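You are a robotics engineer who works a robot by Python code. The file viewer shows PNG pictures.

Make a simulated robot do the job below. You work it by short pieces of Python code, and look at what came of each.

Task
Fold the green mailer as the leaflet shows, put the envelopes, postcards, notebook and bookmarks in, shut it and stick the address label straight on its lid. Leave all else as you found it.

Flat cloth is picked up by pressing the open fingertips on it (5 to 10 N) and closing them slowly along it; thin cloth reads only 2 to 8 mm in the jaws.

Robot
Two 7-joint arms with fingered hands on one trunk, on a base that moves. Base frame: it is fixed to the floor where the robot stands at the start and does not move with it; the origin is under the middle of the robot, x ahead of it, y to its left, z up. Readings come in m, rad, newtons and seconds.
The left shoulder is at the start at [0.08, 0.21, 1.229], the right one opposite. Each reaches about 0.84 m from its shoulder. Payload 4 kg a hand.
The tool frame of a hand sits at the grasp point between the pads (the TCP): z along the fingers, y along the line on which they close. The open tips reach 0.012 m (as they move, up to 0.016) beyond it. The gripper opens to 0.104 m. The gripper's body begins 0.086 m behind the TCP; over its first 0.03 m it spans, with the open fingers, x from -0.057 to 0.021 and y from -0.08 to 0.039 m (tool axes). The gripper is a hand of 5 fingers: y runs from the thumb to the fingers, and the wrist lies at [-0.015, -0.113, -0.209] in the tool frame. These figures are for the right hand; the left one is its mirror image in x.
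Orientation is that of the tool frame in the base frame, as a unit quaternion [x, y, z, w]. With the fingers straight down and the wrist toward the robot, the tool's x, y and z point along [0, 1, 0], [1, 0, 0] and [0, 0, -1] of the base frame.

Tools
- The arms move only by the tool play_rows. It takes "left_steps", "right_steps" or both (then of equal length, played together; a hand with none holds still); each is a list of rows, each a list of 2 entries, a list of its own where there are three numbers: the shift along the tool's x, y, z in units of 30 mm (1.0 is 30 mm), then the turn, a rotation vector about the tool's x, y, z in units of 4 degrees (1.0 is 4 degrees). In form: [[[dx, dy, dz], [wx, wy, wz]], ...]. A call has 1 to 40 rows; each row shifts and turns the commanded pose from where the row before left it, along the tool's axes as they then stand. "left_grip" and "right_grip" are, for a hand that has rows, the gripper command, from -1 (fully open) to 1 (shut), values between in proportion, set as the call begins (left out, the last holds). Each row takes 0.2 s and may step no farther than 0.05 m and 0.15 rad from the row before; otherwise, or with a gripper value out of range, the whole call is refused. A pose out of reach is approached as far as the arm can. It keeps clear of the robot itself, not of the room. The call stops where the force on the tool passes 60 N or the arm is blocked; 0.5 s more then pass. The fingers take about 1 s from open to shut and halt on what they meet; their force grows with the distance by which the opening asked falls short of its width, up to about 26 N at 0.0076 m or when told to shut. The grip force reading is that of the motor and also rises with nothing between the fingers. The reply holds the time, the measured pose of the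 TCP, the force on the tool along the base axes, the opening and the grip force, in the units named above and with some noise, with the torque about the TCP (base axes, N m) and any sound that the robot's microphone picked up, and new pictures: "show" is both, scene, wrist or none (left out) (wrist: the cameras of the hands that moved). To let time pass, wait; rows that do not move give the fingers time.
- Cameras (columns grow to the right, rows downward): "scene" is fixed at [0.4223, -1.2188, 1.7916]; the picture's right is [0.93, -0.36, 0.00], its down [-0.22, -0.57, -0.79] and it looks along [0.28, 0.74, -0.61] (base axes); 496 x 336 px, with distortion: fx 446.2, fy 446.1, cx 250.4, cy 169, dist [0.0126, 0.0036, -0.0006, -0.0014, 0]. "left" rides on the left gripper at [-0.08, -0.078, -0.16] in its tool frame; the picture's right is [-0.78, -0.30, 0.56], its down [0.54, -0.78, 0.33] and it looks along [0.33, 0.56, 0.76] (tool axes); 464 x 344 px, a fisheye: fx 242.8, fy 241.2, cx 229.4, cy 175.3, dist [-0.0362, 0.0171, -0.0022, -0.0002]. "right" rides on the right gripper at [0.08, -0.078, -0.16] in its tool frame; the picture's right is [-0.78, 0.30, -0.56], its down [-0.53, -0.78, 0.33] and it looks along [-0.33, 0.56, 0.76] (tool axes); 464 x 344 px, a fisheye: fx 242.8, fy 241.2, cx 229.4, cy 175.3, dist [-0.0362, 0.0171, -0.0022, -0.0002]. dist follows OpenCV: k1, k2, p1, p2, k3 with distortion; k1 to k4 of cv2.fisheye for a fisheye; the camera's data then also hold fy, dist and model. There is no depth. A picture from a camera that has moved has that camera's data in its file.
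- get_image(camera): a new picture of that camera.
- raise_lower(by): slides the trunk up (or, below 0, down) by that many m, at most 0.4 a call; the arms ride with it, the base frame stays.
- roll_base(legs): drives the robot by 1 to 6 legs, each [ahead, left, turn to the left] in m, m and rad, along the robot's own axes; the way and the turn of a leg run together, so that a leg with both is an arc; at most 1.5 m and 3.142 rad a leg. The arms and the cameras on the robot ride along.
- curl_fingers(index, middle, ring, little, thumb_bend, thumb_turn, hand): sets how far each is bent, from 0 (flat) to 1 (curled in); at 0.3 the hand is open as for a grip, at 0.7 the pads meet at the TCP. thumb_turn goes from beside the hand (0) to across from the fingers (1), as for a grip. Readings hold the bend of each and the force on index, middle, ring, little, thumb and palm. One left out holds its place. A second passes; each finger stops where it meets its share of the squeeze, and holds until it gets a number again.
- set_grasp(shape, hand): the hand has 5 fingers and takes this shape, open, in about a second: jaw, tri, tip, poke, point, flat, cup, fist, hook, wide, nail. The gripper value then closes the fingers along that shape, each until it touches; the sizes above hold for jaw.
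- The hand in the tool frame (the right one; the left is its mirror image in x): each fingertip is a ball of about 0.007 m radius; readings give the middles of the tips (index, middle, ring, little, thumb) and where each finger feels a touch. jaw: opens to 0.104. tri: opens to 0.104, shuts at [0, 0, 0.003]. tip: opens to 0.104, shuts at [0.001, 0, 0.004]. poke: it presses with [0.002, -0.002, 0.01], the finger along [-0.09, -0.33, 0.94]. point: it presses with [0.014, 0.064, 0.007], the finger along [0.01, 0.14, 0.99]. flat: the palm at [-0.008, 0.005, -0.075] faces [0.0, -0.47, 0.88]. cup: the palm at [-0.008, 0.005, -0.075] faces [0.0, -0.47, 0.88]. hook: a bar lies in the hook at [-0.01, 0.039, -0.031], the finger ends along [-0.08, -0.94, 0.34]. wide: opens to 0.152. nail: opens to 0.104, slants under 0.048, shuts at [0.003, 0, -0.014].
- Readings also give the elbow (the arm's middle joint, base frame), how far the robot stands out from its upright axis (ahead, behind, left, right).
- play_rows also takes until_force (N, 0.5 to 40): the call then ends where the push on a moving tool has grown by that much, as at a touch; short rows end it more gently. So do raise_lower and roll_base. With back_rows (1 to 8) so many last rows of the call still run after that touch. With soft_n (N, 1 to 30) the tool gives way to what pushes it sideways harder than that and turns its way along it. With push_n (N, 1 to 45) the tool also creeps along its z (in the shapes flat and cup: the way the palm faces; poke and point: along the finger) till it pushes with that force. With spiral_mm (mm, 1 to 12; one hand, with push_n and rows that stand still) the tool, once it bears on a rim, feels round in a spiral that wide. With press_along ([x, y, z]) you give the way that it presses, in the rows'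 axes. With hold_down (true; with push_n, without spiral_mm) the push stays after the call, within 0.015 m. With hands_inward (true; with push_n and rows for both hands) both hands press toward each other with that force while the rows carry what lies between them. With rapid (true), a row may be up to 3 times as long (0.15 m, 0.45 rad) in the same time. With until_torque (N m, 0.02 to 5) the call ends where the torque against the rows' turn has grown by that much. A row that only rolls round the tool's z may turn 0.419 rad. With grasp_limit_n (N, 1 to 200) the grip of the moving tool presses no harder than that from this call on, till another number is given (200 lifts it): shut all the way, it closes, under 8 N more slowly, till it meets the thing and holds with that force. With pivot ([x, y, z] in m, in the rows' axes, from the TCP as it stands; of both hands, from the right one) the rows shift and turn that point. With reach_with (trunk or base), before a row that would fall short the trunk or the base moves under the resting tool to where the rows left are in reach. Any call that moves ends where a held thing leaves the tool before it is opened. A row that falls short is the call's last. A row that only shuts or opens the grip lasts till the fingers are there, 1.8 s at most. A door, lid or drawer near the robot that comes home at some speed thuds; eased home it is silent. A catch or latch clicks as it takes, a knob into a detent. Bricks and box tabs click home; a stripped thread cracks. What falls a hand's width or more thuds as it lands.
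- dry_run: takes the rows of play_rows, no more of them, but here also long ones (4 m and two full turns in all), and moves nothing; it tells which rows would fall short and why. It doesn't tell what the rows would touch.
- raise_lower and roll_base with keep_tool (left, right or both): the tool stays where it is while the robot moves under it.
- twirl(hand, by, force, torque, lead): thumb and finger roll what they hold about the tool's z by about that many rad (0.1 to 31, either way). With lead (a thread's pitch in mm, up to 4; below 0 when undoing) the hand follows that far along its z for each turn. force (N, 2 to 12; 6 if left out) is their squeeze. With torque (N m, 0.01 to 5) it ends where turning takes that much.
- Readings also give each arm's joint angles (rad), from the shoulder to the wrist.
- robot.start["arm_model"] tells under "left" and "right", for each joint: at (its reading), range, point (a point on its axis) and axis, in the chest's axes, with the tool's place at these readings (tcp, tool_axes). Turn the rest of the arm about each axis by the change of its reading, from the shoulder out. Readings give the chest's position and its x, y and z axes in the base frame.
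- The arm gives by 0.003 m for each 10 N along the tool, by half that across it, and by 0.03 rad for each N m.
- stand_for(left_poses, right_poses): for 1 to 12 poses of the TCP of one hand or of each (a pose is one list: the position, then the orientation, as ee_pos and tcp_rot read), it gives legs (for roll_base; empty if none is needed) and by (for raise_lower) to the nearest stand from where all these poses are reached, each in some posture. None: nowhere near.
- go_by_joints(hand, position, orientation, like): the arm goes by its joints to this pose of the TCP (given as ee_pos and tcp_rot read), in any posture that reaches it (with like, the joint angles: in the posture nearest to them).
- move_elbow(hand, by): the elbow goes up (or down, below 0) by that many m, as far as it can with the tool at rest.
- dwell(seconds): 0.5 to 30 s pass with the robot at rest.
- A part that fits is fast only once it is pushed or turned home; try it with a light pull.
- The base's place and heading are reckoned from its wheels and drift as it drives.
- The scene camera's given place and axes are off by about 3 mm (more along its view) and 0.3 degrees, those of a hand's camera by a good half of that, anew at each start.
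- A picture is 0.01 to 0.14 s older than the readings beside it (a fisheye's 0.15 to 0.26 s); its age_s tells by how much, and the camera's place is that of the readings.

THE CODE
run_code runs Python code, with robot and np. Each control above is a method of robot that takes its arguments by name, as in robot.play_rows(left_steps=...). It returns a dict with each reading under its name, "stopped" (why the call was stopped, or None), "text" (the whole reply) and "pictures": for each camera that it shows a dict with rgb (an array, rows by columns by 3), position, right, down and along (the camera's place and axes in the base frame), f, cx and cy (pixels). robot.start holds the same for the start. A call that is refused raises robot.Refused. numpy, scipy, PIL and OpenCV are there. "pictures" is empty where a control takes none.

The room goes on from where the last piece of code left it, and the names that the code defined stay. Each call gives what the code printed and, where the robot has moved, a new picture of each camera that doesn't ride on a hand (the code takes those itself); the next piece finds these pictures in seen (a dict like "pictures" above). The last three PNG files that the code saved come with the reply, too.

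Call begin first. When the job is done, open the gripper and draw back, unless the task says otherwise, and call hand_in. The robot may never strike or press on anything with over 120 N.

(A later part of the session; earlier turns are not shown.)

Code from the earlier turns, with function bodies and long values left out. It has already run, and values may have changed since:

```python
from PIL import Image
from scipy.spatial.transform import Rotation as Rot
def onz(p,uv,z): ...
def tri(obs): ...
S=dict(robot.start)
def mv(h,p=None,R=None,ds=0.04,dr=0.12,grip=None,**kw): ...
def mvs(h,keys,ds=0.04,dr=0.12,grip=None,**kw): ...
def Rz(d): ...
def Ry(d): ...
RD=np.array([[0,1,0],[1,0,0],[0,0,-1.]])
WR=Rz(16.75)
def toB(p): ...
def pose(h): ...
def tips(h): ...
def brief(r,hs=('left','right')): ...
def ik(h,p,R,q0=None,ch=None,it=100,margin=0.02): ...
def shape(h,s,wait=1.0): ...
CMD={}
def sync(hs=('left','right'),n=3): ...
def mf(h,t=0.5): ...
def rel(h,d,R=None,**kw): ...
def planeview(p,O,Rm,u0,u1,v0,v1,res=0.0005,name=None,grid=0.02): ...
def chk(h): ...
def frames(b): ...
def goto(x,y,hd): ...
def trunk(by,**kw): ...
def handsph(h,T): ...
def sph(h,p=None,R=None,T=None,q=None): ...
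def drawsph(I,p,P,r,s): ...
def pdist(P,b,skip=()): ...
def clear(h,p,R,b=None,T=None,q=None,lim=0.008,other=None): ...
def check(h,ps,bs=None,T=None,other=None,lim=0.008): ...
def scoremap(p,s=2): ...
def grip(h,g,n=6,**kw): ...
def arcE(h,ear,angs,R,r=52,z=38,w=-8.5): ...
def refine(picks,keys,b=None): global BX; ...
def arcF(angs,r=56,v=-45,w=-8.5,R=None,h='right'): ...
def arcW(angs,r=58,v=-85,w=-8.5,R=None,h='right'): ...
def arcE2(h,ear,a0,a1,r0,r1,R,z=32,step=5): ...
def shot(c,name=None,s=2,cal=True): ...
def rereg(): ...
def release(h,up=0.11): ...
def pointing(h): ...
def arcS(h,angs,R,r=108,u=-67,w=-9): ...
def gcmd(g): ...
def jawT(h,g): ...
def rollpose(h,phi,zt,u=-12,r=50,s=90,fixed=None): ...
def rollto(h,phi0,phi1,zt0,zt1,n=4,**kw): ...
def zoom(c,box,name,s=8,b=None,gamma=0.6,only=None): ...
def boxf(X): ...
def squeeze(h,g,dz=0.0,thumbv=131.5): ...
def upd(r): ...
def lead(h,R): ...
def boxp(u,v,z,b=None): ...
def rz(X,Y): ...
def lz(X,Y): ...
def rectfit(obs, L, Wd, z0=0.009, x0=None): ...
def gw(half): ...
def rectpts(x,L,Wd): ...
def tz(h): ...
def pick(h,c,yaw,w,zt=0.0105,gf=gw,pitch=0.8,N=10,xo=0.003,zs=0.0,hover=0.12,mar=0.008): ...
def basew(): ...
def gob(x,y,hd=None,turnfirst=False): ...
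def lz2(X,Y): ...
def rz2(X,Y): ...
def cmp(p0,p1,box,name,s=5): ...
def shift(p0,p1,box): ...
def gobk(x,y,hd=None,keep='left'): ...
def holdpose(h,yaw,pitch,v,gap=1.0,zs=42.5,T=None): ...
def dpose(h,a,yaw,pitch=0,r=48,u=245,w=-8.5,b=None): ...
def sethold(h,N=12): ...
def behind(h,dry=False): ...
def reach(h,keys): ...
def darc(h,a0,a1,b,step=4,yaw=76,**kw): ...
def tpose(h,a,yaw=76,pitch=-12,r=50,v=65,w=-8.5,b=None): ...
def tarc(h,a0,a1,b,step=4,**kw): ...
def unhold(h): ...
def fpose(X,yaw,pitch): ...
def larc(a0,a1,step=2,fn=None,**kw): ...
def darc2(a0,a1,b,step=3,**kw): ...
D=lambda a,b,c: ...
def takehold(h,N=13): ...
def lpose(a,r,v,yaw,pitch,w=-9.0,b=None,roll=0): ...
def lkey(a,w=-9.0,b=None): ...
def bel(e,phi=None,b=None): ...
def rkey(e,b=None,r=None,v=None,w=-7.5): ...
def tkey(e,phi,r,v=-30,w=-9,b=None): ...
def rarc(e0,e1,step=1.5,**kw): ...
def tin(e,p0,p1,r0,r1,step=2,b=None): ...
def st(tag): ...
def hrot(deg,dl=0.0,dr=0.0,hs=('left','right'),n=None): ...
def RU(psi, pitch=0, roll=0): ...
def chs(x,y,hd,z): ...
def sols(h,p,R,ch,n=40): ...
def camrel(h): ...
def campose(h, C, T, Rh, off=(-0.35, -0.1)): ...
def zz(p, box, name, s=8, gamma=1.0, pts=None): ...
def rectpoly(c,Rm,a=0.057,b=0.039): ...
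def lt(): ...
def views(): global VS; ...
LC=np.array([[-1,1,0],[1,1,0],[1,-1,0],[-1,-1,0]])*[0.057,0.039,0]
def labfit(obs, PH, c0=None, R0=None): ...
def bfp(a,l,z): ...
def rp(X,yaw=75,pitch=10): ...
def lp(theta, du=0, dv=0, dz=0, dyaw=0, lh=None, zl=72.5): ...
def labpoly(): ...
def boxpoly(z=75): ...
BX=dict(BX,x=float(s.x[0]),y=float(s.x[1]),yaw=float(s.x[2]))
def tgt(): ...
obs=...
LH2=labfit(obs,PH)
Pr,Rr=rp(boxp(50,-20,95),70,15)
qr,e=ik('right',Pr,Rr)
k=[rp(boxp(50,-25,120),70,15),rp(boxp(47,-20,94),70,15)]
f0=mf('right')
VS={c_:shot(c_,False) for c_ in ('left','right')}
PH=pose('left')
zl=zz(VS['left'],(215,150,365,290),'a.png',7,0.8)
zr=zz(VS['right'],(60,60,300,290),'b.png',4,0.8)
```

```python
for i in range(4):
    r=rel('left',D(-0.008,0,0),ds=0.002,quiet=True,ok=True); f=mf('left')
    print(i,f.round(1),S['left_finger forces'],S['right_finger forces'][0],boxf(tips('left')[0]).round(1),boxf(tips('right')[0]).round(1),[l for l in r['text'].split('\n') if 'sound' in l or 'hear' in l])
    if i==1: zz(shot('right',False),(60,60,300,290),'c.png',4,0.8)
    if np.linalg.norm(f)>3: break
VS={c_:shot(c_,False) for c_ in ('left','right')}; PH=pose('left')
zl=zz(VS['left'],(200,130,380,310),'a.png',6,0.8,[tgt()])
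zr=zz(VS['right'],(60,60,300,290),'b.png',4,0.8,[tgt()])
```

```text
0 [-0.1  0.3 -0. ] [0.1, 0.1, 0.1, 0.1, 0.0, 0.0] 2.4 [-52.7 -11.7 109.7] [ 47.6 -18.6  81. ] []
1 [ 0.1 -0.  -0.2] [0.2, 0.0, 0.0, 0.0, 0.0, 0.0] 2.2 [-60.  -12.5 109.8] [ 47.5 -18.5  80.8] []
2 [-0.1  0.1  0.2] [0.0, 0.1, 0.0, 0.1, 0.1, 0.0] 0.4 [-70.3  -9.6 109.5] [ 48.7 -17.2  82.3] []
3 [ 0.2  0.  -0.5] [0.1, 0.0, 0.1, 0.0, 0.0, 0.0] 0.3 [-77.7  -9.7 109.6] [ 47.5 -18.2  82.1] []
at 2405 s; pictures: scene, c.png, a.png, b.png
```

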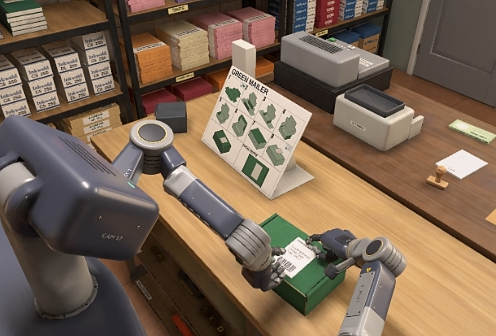

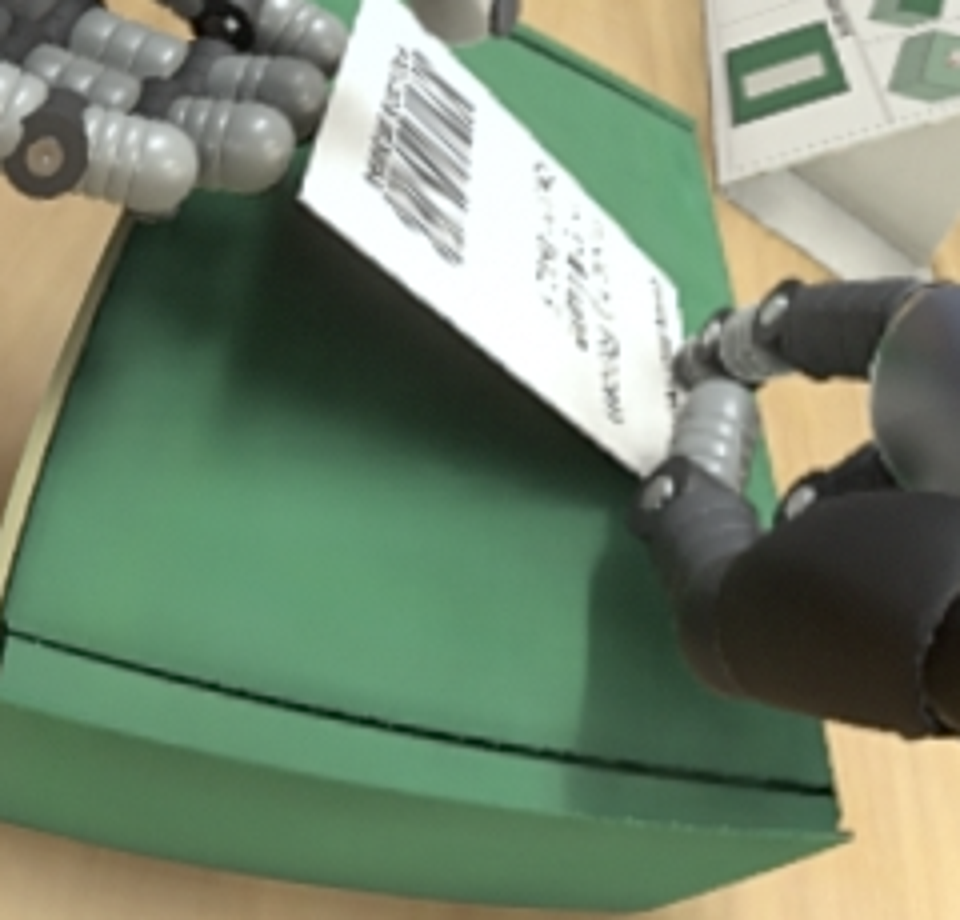

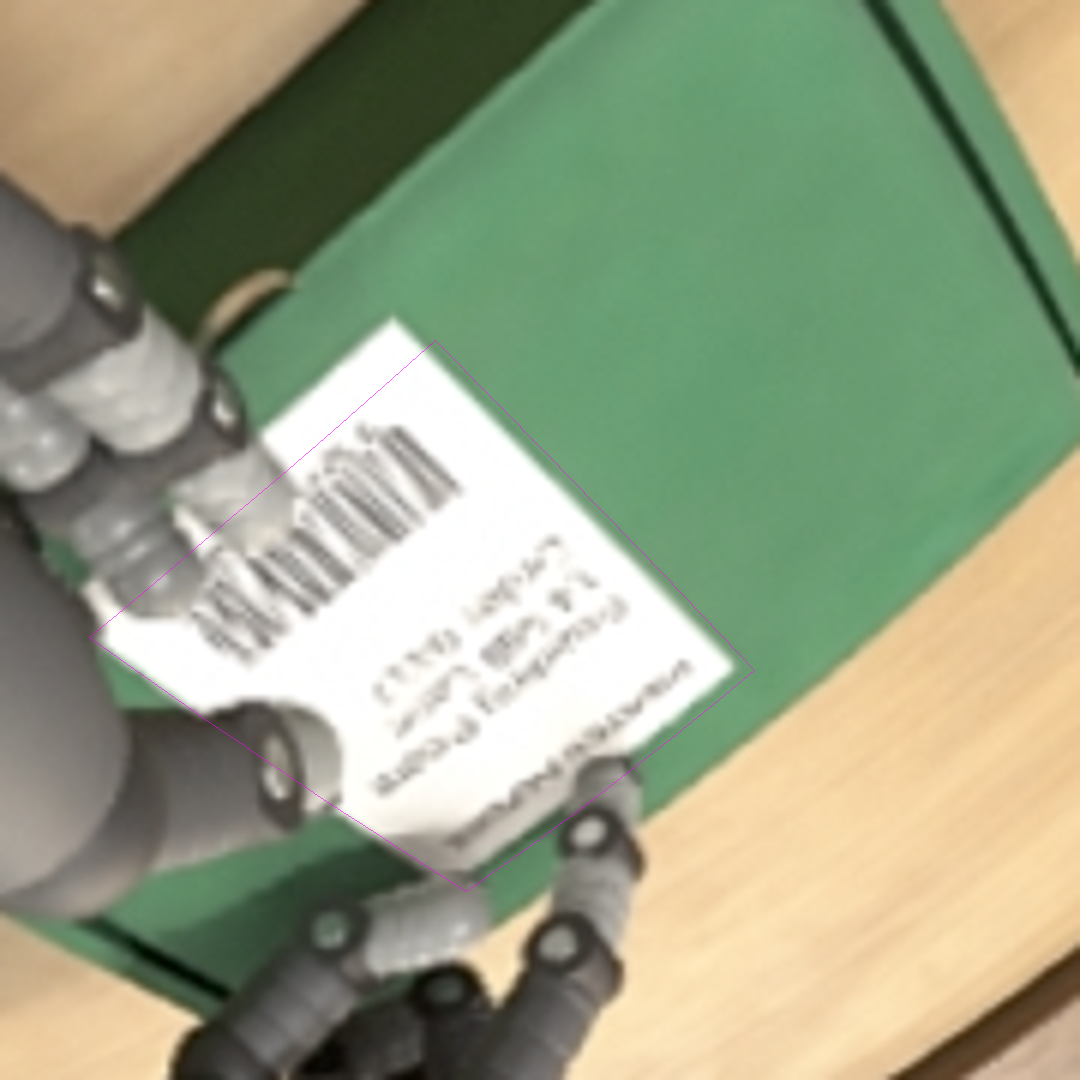

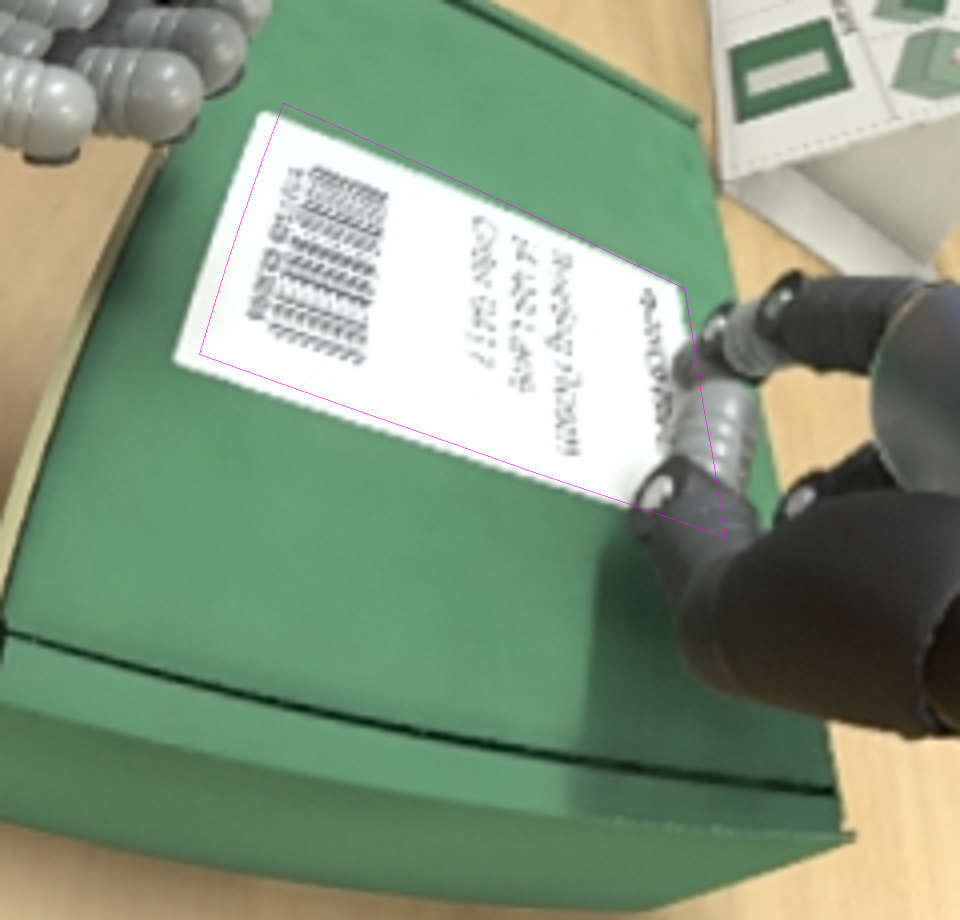

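```python
rel('right',[0,0,0.02],ds=0.005,quiet=True)
rel('left',D(-0.03,0.03,0.04),ds=0.02,quiet=True)
k=[(boxp(-90,170,220),RU(0,15))]
if reach('left',k): mvs('left',k,quiet=True)
P,R=campose('right',boxp(-10,-50,290),boxp(0,-10,74),CMD['right'][1],off=(-0.45,-0.15)); kR=[(CMD['right'][0]+[0,0,0.03],CMD['right'][1]),(P,R)]
q,e=ik('right',P,R); print(P,R,q,e,clear('right',P,R,q=q,lim=0.04,other=sph('left')))
if reach('right',kR): mvs('right',kR,quiet=True)
upd(robot.dwell(seconds=0.8))
VS={c_:shot(c_,False) for c_ in ('left','right')}
Image.fromarray(VS['right']['rgb']).resize((928,688),Image.BICUBIC).save('r.png')
planeview(VS['right'],boxp(0,0,74),Rz(BX['yaw']),-0.10,0.10,-0.14,0.14,0.00025,'a.png',grid=0.02)
```

```text
[ 0.2039 -0.1554  0.1201] [[-0.9423  0.333  -0.0348]
 [ 0.3263  0.89   -0.3184]
 [-0.0751 -0.3114 -0.9473]] [-0.3822  1.5302 -0.7775  0.0549 -2.1535  1.2714  2.2258] 0.015787299334454455 B:f0=21 lid:f0=21
right hand would fall short: row 6 (row 6: joint 4 at its end (1 is at the shoulder); short by 0.008 m and 0.087 rad; no clear posture reaches the last pose from here; it does with the base 0.1 m ahead and 0.0 to the left; it does with the tool turned by [0.349, -0.367, 0.14] rad about the base axes; with reach_with the robot looks for a place from which the rows are in reach)
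at 2411 s; pictures: scene, r.png, a.png
```

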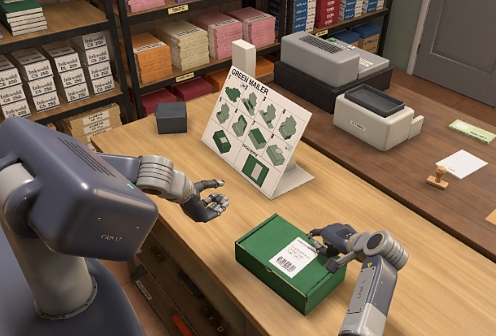

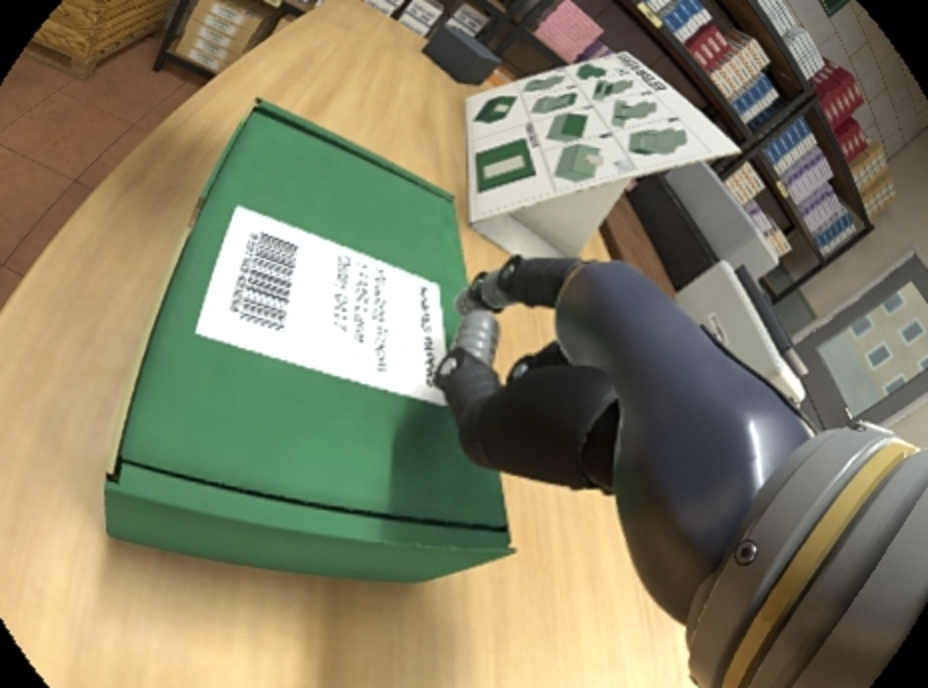

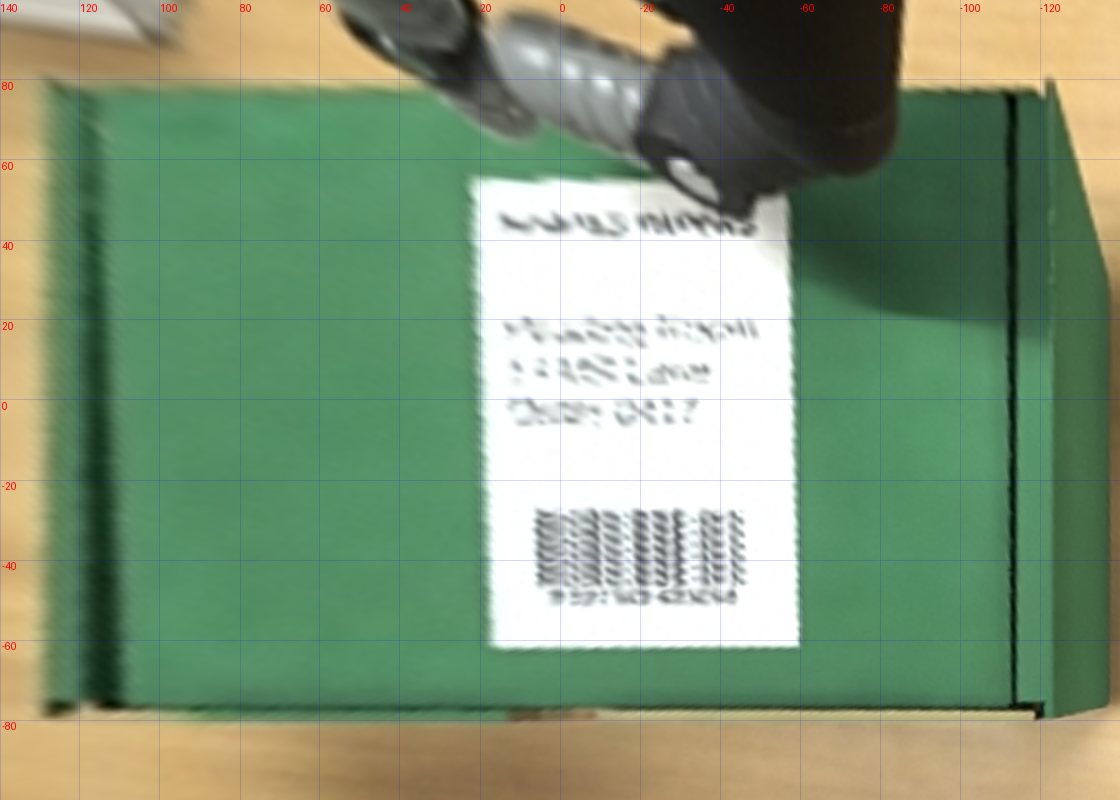

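```python
VA=VS['right']; PV=(CMD['right'][0].copy(),CMD['right'][1].copy())
def rpress(u,v,N,z0=90,maxn=16,verbose=True):
    k=[rp(boxp(u,v,z0+6),70,12)]
    mvs('right',k,ds=0.015,quiet=True)
    mv('right',*rp(boxp(u,v,z0-7),70,12),ds=0.004,quiet=True,until_force=3)
    for i in range(maxn):
        f=mf('right')
        if f[2]>=N: break
        rel('right',[0,0,-min(0.003,max(0.001,(N-f[2])*0.0004))],quiet=True)
    if verbose: print((u,v),f.round(1),S['right_finger forces'][0],boxf(tips('right')[0]).round(1),[l for l in S['text'].split('\n') if 'sound' in l or 'hear' in l])
rpress(-3,-20,1.6)
rel('right',D(0.004,0,0),ds=0.001,quiet=True); print(mf('right'),boxf(tips('right')[0]).round(1))
rel('right',[0,0,0.015],ds=0.003,quiet=True)
mv('right',*PV,ds=0.02,quiet=True); upd(robot.dwell(seconds=0.8))
VB=shot('right',False)
planeview(VB,boxp(0,0,74),Rz(BX['yaw']),-0.10,0.10,-0.14,0.14,0.00025,'a.png',grid=0.02)
```

```text
(-3, -20) [-0.9  0.   2.5] 2.0 [ -1.5 -19.4  77.9] []
[-0.9242  0.1215  2.44  ] [ -0.2 -18.   77.9]
at 2428 s; pictures: scene, a.png
```

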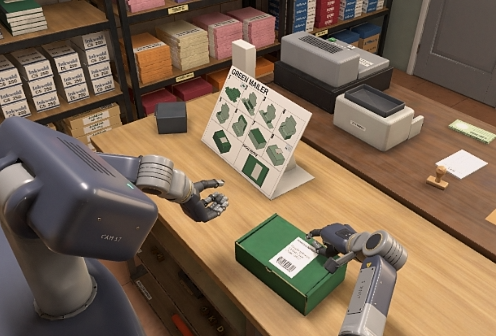

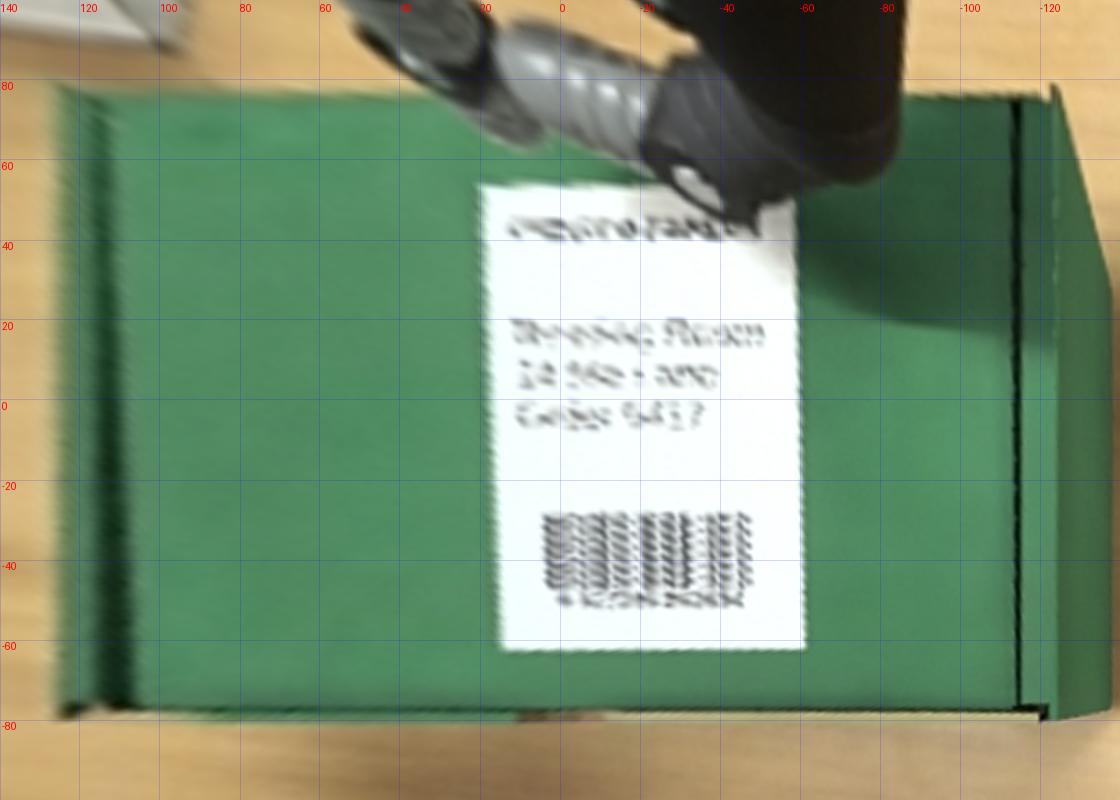

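```python
for (u,v) in [(-3,-20),(42,-47),(42,7),(-3,7),(-47,7),(-47,-47),(-3,-47)]:
    rpress(u,v,7)
    upd(robot.dwell(seconds=1.0))
    rel('right',[0,0,0.018],ds=0.004,quiet=True)
mv('right',*PV,ds=0.02,quiet=True); upd(robot.dwell(seconds=0.8))
VB=shot('right','r.png')
planeview(VB,boxp(0,0,74),Rz(BX['yaw']),-0.10,0.10,-0.14,0.14,0.00025,'a.png',grid=0.02)
```

```text
(-3, -20) [-0.3 -0.5  7.2] 7.5 [ -2.4 -17.8  79.1] []
(42, -47) [-0.7 -0.1  7.5] 7.3 [ 43.1 -45.7  77.7] []
(42, 7) [ 0.2 -0.3  7.3] 7.5 [42.1  8.8 79.7] []
(-3, 7) [-0.9 -1.4  7.3] 7.4 [-1.5  7.4 76.9] []
(-47, 7) [-0.9 -1.   8. ] 7.9 [-47.9   8.1  76.2] []
(-47, -47) [-0.4 -1.1  7.7] 8.0 [-47.8 -47.   76.4] []
(-3, -47) [-0.7 -1.1  7.4] 7.6 [ -3.7 -45.9  77. ] []
at 2519 s; pictures: scene, r.png, a.png
```

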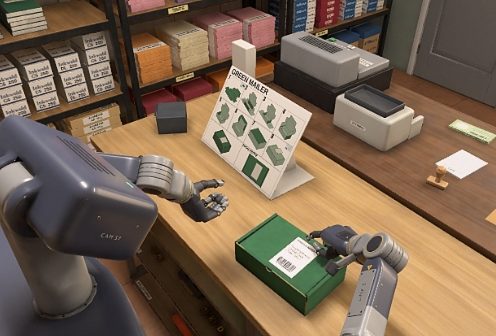

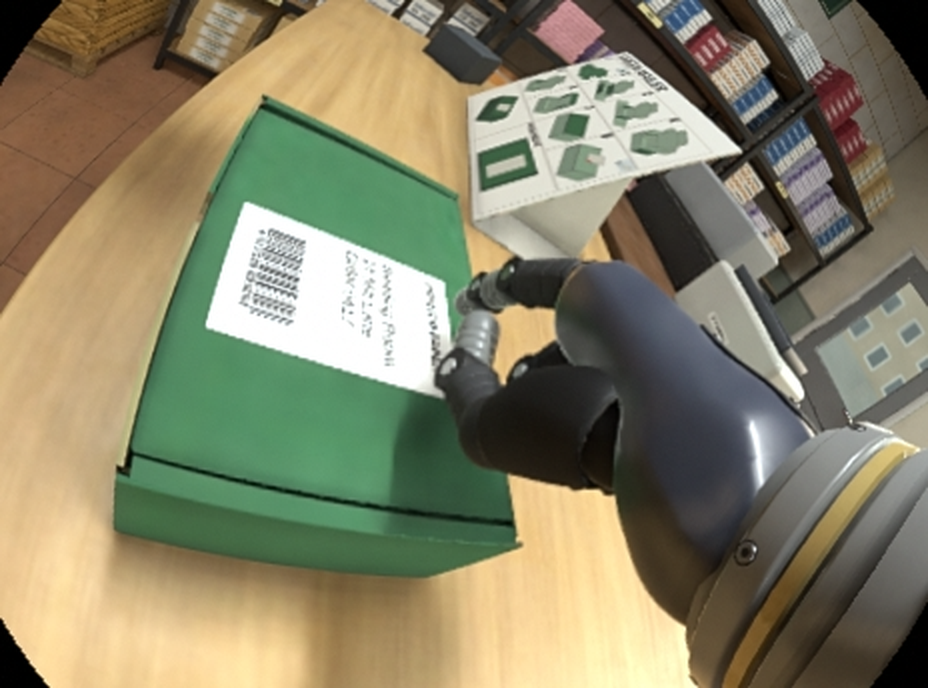

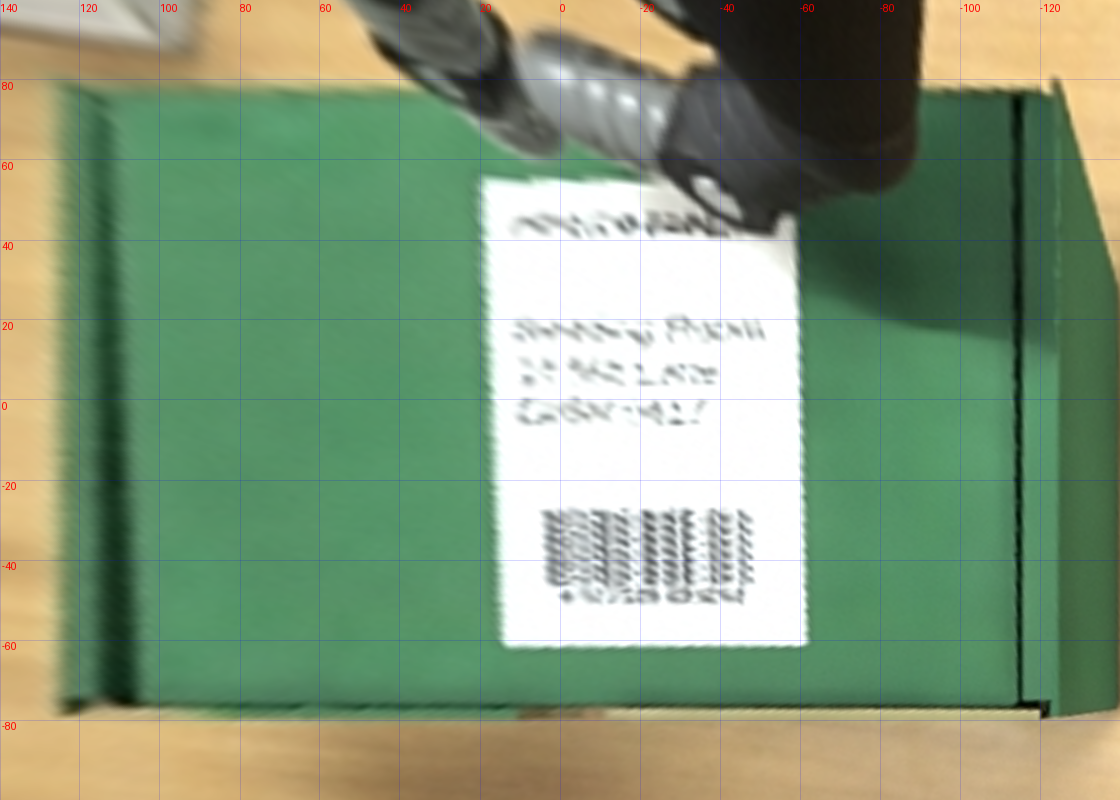

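```python
rpress(-12,-20,1.8)
for i in range(5):
    rel('right',D(0.002,0,0),ds=0.001,quiet=True); print(mf('right').round(1),boxf(tips('right')[0]).round(1))
rel('right',[0,0,0.015],ds=0.003,quiet=True)
mv('right',*PV,ds=0.02,quiet=True); upd(robot.dwell(seconds=0.8))
VB=shot('right',False)
planeview(VB,boxp(0,0,74),Rz(BX['yaw']),-0.10,0.10,-0.14,0.14,0.00025,'a.png',grid=0.02)
```

```text
(-12, -20) [ 0.  -0.4  2.3] 2.9 [-13.  -19.1  77.3] []
[-2.   0.1  2.7] [-11.1 -21.6  78.2]
[-1.8 -0.5  3.7] [-10.7 -20.9  78.4]
[-2.2 -0.9  3.1] [-10.  -21.4  77.4]
[-1.8  0.   3.1] [ -6.9 -20.7  77.1]
[-1.2  0.7  2.5] [ -4.9 -21.5  78.5]
at 2537 s; pictures: scene, a.png
```

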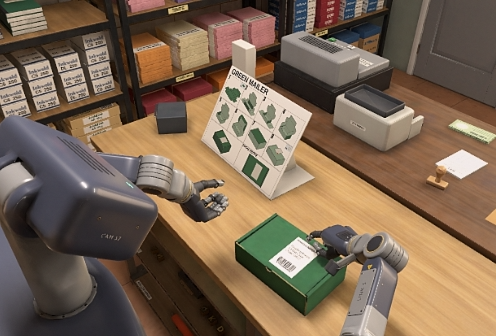

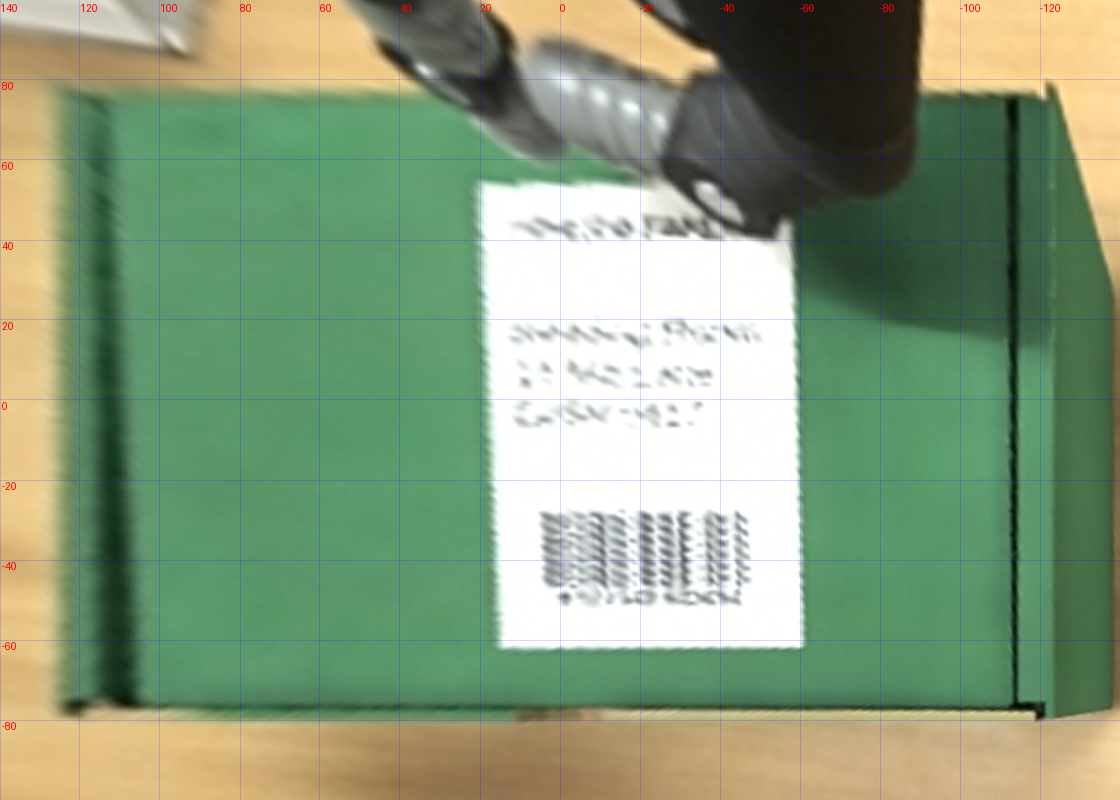

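```python
rpress(0,-20,11.5)
upd(robot.dwell(seconds=2.5)); print(mf('right'))
rel('right',[0,0,0.02],ds=0.003,quiet=True)
k=[rp(boxp(30,-90,170),65,15),(np.array([0.0,-0.36,0.24]),Rz(40)@Ry(-25)@RD)]
if reach('right',k): mvs('right',k,quiet=True)
k=[(boxp(-60,130,150),RU(-35,12))]
if reach('left',k): mvs('left',k,quiet=True)
upd(robot.dwell(seconds=3))
VS={c_:shot(c_,c_[0]+'.png') for c_ in ('left','right')}
Image.fromarray(VS['left']['rgb']).rotate(180).resize((928,688),Image.BICUBIC).save('l.png')
planeview(VS['right'],boxp(0,0,73),Rz(BX['yaw']),-0.10,0.10,-0.14,0.14,0.00025,'a.png',grid=0.02)
```

```text
(0, -20) [-1.4 -1.8 12.8] 12.9 [ -0.3 -19.1  77.6] []
[-0.7973 -0.4284 13.86  ]
t=2558.3 stop=None
  l p=[0.0625 0.0311 0.1535] F=[-0.5 -0.7  0.2] w=0.0213 ff=[0.0, 0.1, 0.0, 0.0, 0.0, 0.0]
  extra {'left hand out of reach, approached as far as the arm can': 'row 6 (row 6: joint 7 at its end (1 is at the shoulder); short by 0.004 m and 0.017 rad)', 'stops so far': '1, the hardest at 62 N'}
Traceback (most recent call last):
  File "code246", line 7, in <module>
    if reach('left',k): mvs('left',k,quiet=True)
                        ~~~^^^^^^^^^^^^^^^^^^^^^
  File "code4", line 60, in mvs
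    return play(L=w if h=='left' else None,Rr=w if h=='right' else None,**kw)
  File "code43", line 8, in play
    if short or (r['stopped'] and not ok and not ('until_force' in kw and 'as much as was asked' in r['stopped'])): raise Abort(str(r['stopped'])+' short=%s'%short)
                                                                                                                    ^^^^^^^^^^^^^^^^^^^^^^^^^^^^^^^^^^^^^^^^^^^^^^^^
Abort: None short=True
at 2559 s; pictures: scene
```

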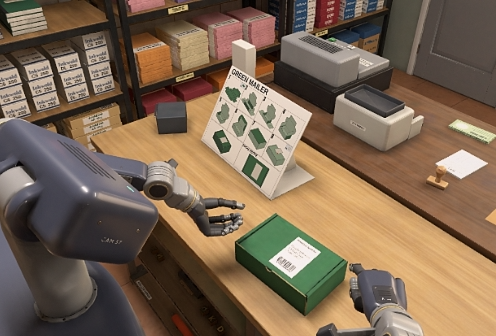

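```python
sync(n=2)
VS={c_:shot(c_,c_[0]+'.png') for c_ in ('left','right')}
Image.fromarray(VS['left']['rgb']).rotate(180).resize((928,688),Image.BICUBIC).save('l.png')
planeview(VS['right'],boxp(0,0,73),Rz(BX['yaw']),-0.10,0.10,-0.14,0.14,0.00025,'a.png',grid=0.02)
```

```text
at 2560 s; pictures: scene, r.png, l.png, a.png
```

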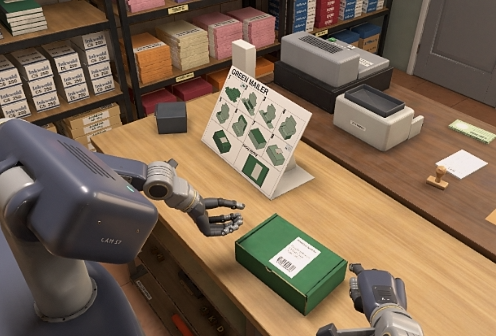

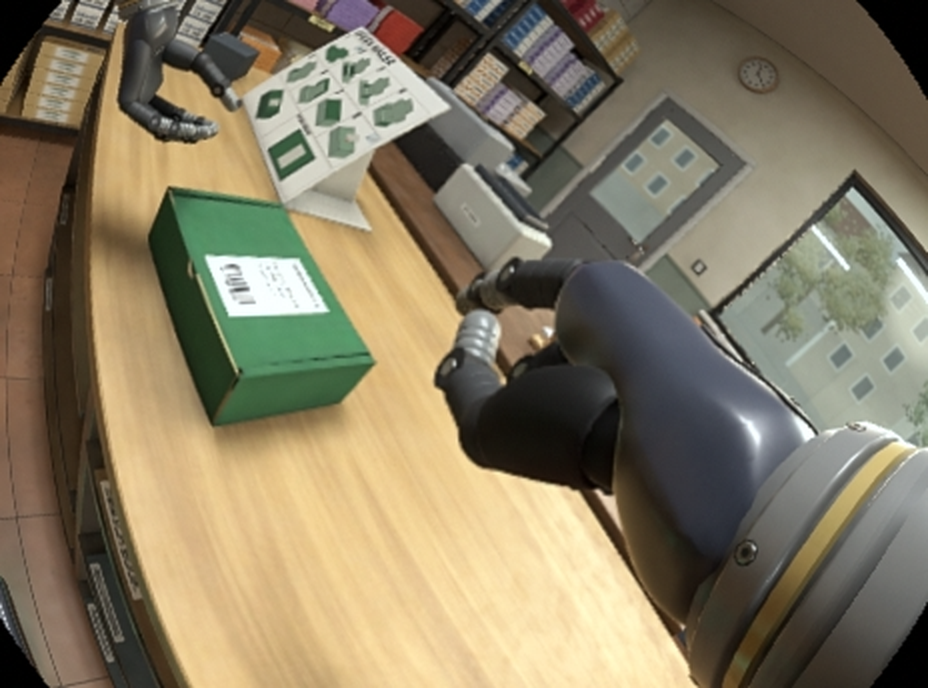

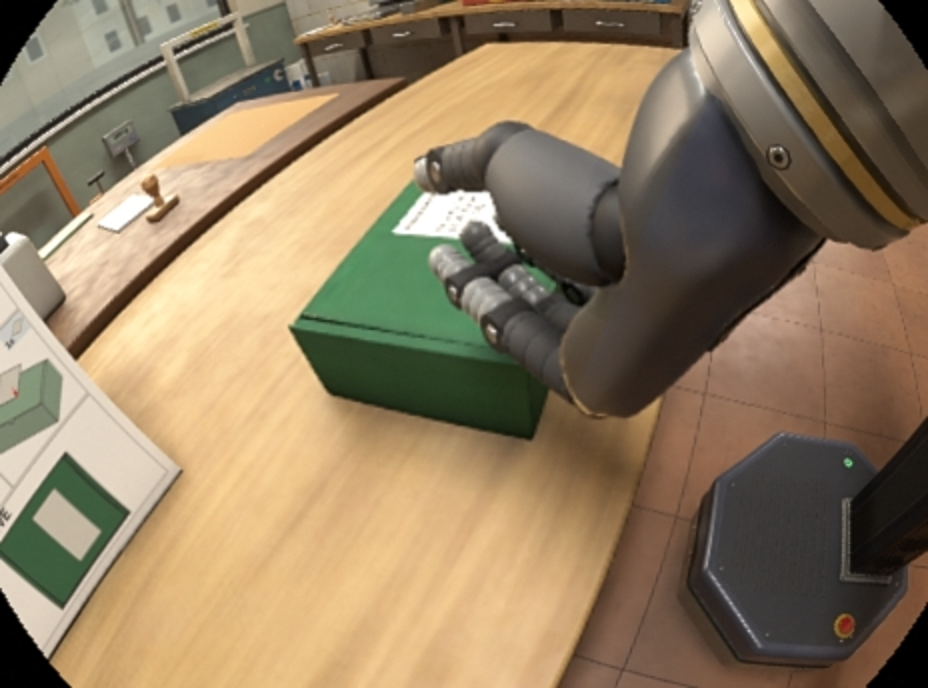

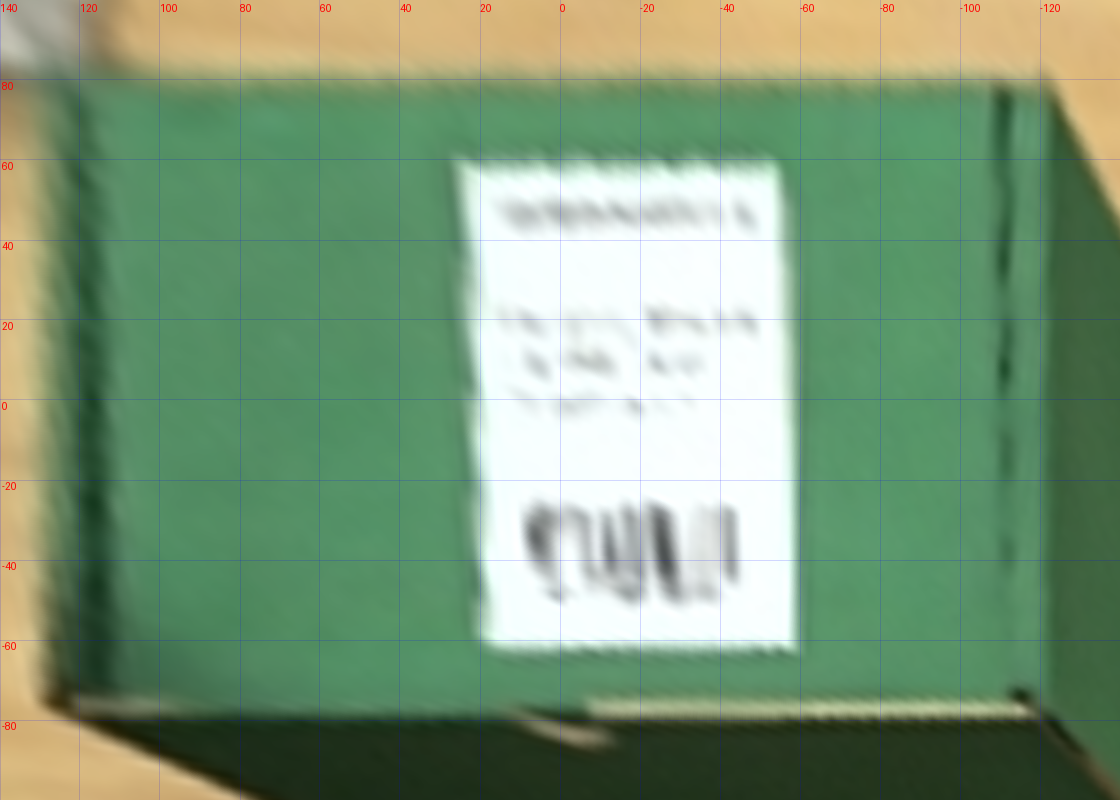

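```python
k=[(np.array([0.05,0.07,0.22]),RU(-20,10)),(np.array([0.05,0.10,0.31]),RU(-5,3))]
if reach('left',k): mvs('left',k,quiet=True)
P=np.array([0.0,0.12,0.30]); R=Rz(-5)@Ry(-20)@RD
q0=np.array(S['left_joint angles']); q0[6]+=np.pi
q,e=ik('left',P,R,q0); print(q,e)
r=upd(robot.go_by_joints(hand='left',position=toB(P).tolist(),orientation=Rot.from_matrix(WR@R).as_quat().tolist(),like=q.tolist())); brief(r); sync()
shape('left','jaw',0.5)
P,R=campose('right',boxp(-75,-20,330),boxp(0,-10,74),Rz(10)@RD,off=(-0.42,-0.15))
q,e=ik('right',P,R); print(P,R,q,e,clear('right',P,R,q=q,lim=0.04,other=sph('left')))
kR=[(np.array([0.05,-0.27,0.25]),Rz(20)@Ry(-10)@RD),(P,R)]
if reach('right',kR): mvs('right',kR,quiet=True)
upd(robot.dwell(seconds=1))
VB=shot('right','r.png')
planeview(VB,boxp(0,0,72),Rz(BX['yaw']),-0.10,0.10,-0.14,0.14,0.00025,'a.png',grid=0.02)
```

```text
[ 1.755   1.7511 -1.268   2.1375  1.4233 -0.8241  0.5556] 0.0001408223848913366
t=2565.1 stop=None
  l p=[0.0002 0.1199 0.299 ] F=[0.3 0.4 0.4] w=0.0213 ff=[0.1, 0.0, 0.0, 0.0, 0.0, 0.1]
  r p=[-0.0037 -0.3644  0.2345] F=[-0.7  0.1 -0.6] w=0.0000 ff=[0.1, 0.1, 0.0, 0.1, 0.0, 0.1]
  extra {'stops so far': '1, the hardest at 62 N'}
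[ 0.0986 -0.2026  0.1635] [[-0.1544  0.9641 -0.2161]
 [ 0.9846  0.1318 -0.1152]
 [-0.0826 -0.2306 -0.9695]] [-0.173   1.06   -0.1544  1.0883 -2.8423  1.7359  2.982 ] 0.12627230693196798 
right hand would fall short: row 4, 5, 6, 7, 8 (row 4: joint 5, 7 at its end (1 is at the shoulder); short by 0.028 m and 0.122 rad; another posture of the arm reaches the last pose; with reach_with the robot looks for a place from which the rows are in reach)
at 2571 s; pictures: scene, r.png, a.png
```

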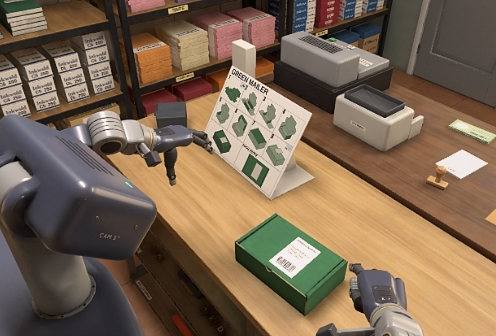

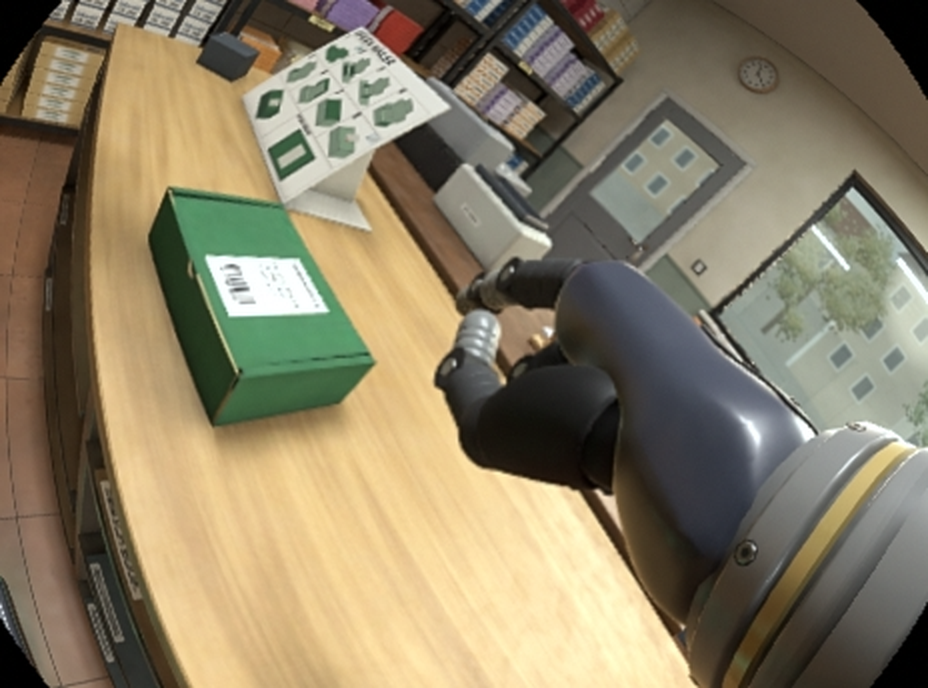

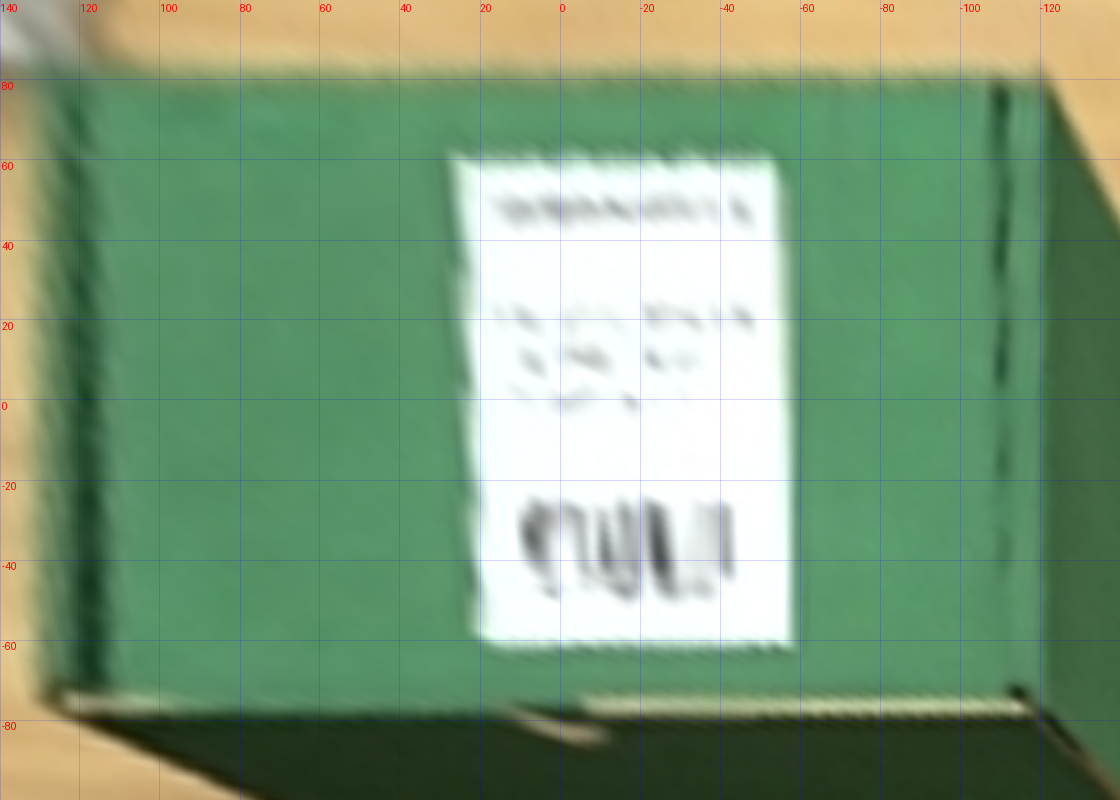

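```python
P,R=campose('left',boxp(-70,-15,340),boxp(0,-10,74),Rz(-15)@RD,off=(0.42,-0.12))
q,e=ik('left',P,R); print(P,R,q,e,clear('left',P,R,q=q,lim=0.04,other=sph('right')))
kL=[(P+[-0.02,0.02,0.07],R),(P,R)]
if reach('left',kL): mvs('left',kL,quiet=True)
upd(robot.dwell(seconds=1))
VB=shot('left','l.png')
planeview(VB,boxp(0,0,72),Rz(BX['yaw']),-0.10,0.10,-0.14,0.14,0.00025,'a.png',grid=0.02)
```

```text
[ 0.1038 -0.0204  0.1782] [[ 0.2233  0.9516 -0.2113]
 [ 0.9666 -0.1882  0.1739]
 [ 0.1257 -0.243  -0.9618]] [ 0.6973  1.7964 -1.6887  1.4646  1.4751 -1.2202  0.62  ] 3.987424996647919e-05
at 2578 s; pictures: scene, l.png, a.png
```

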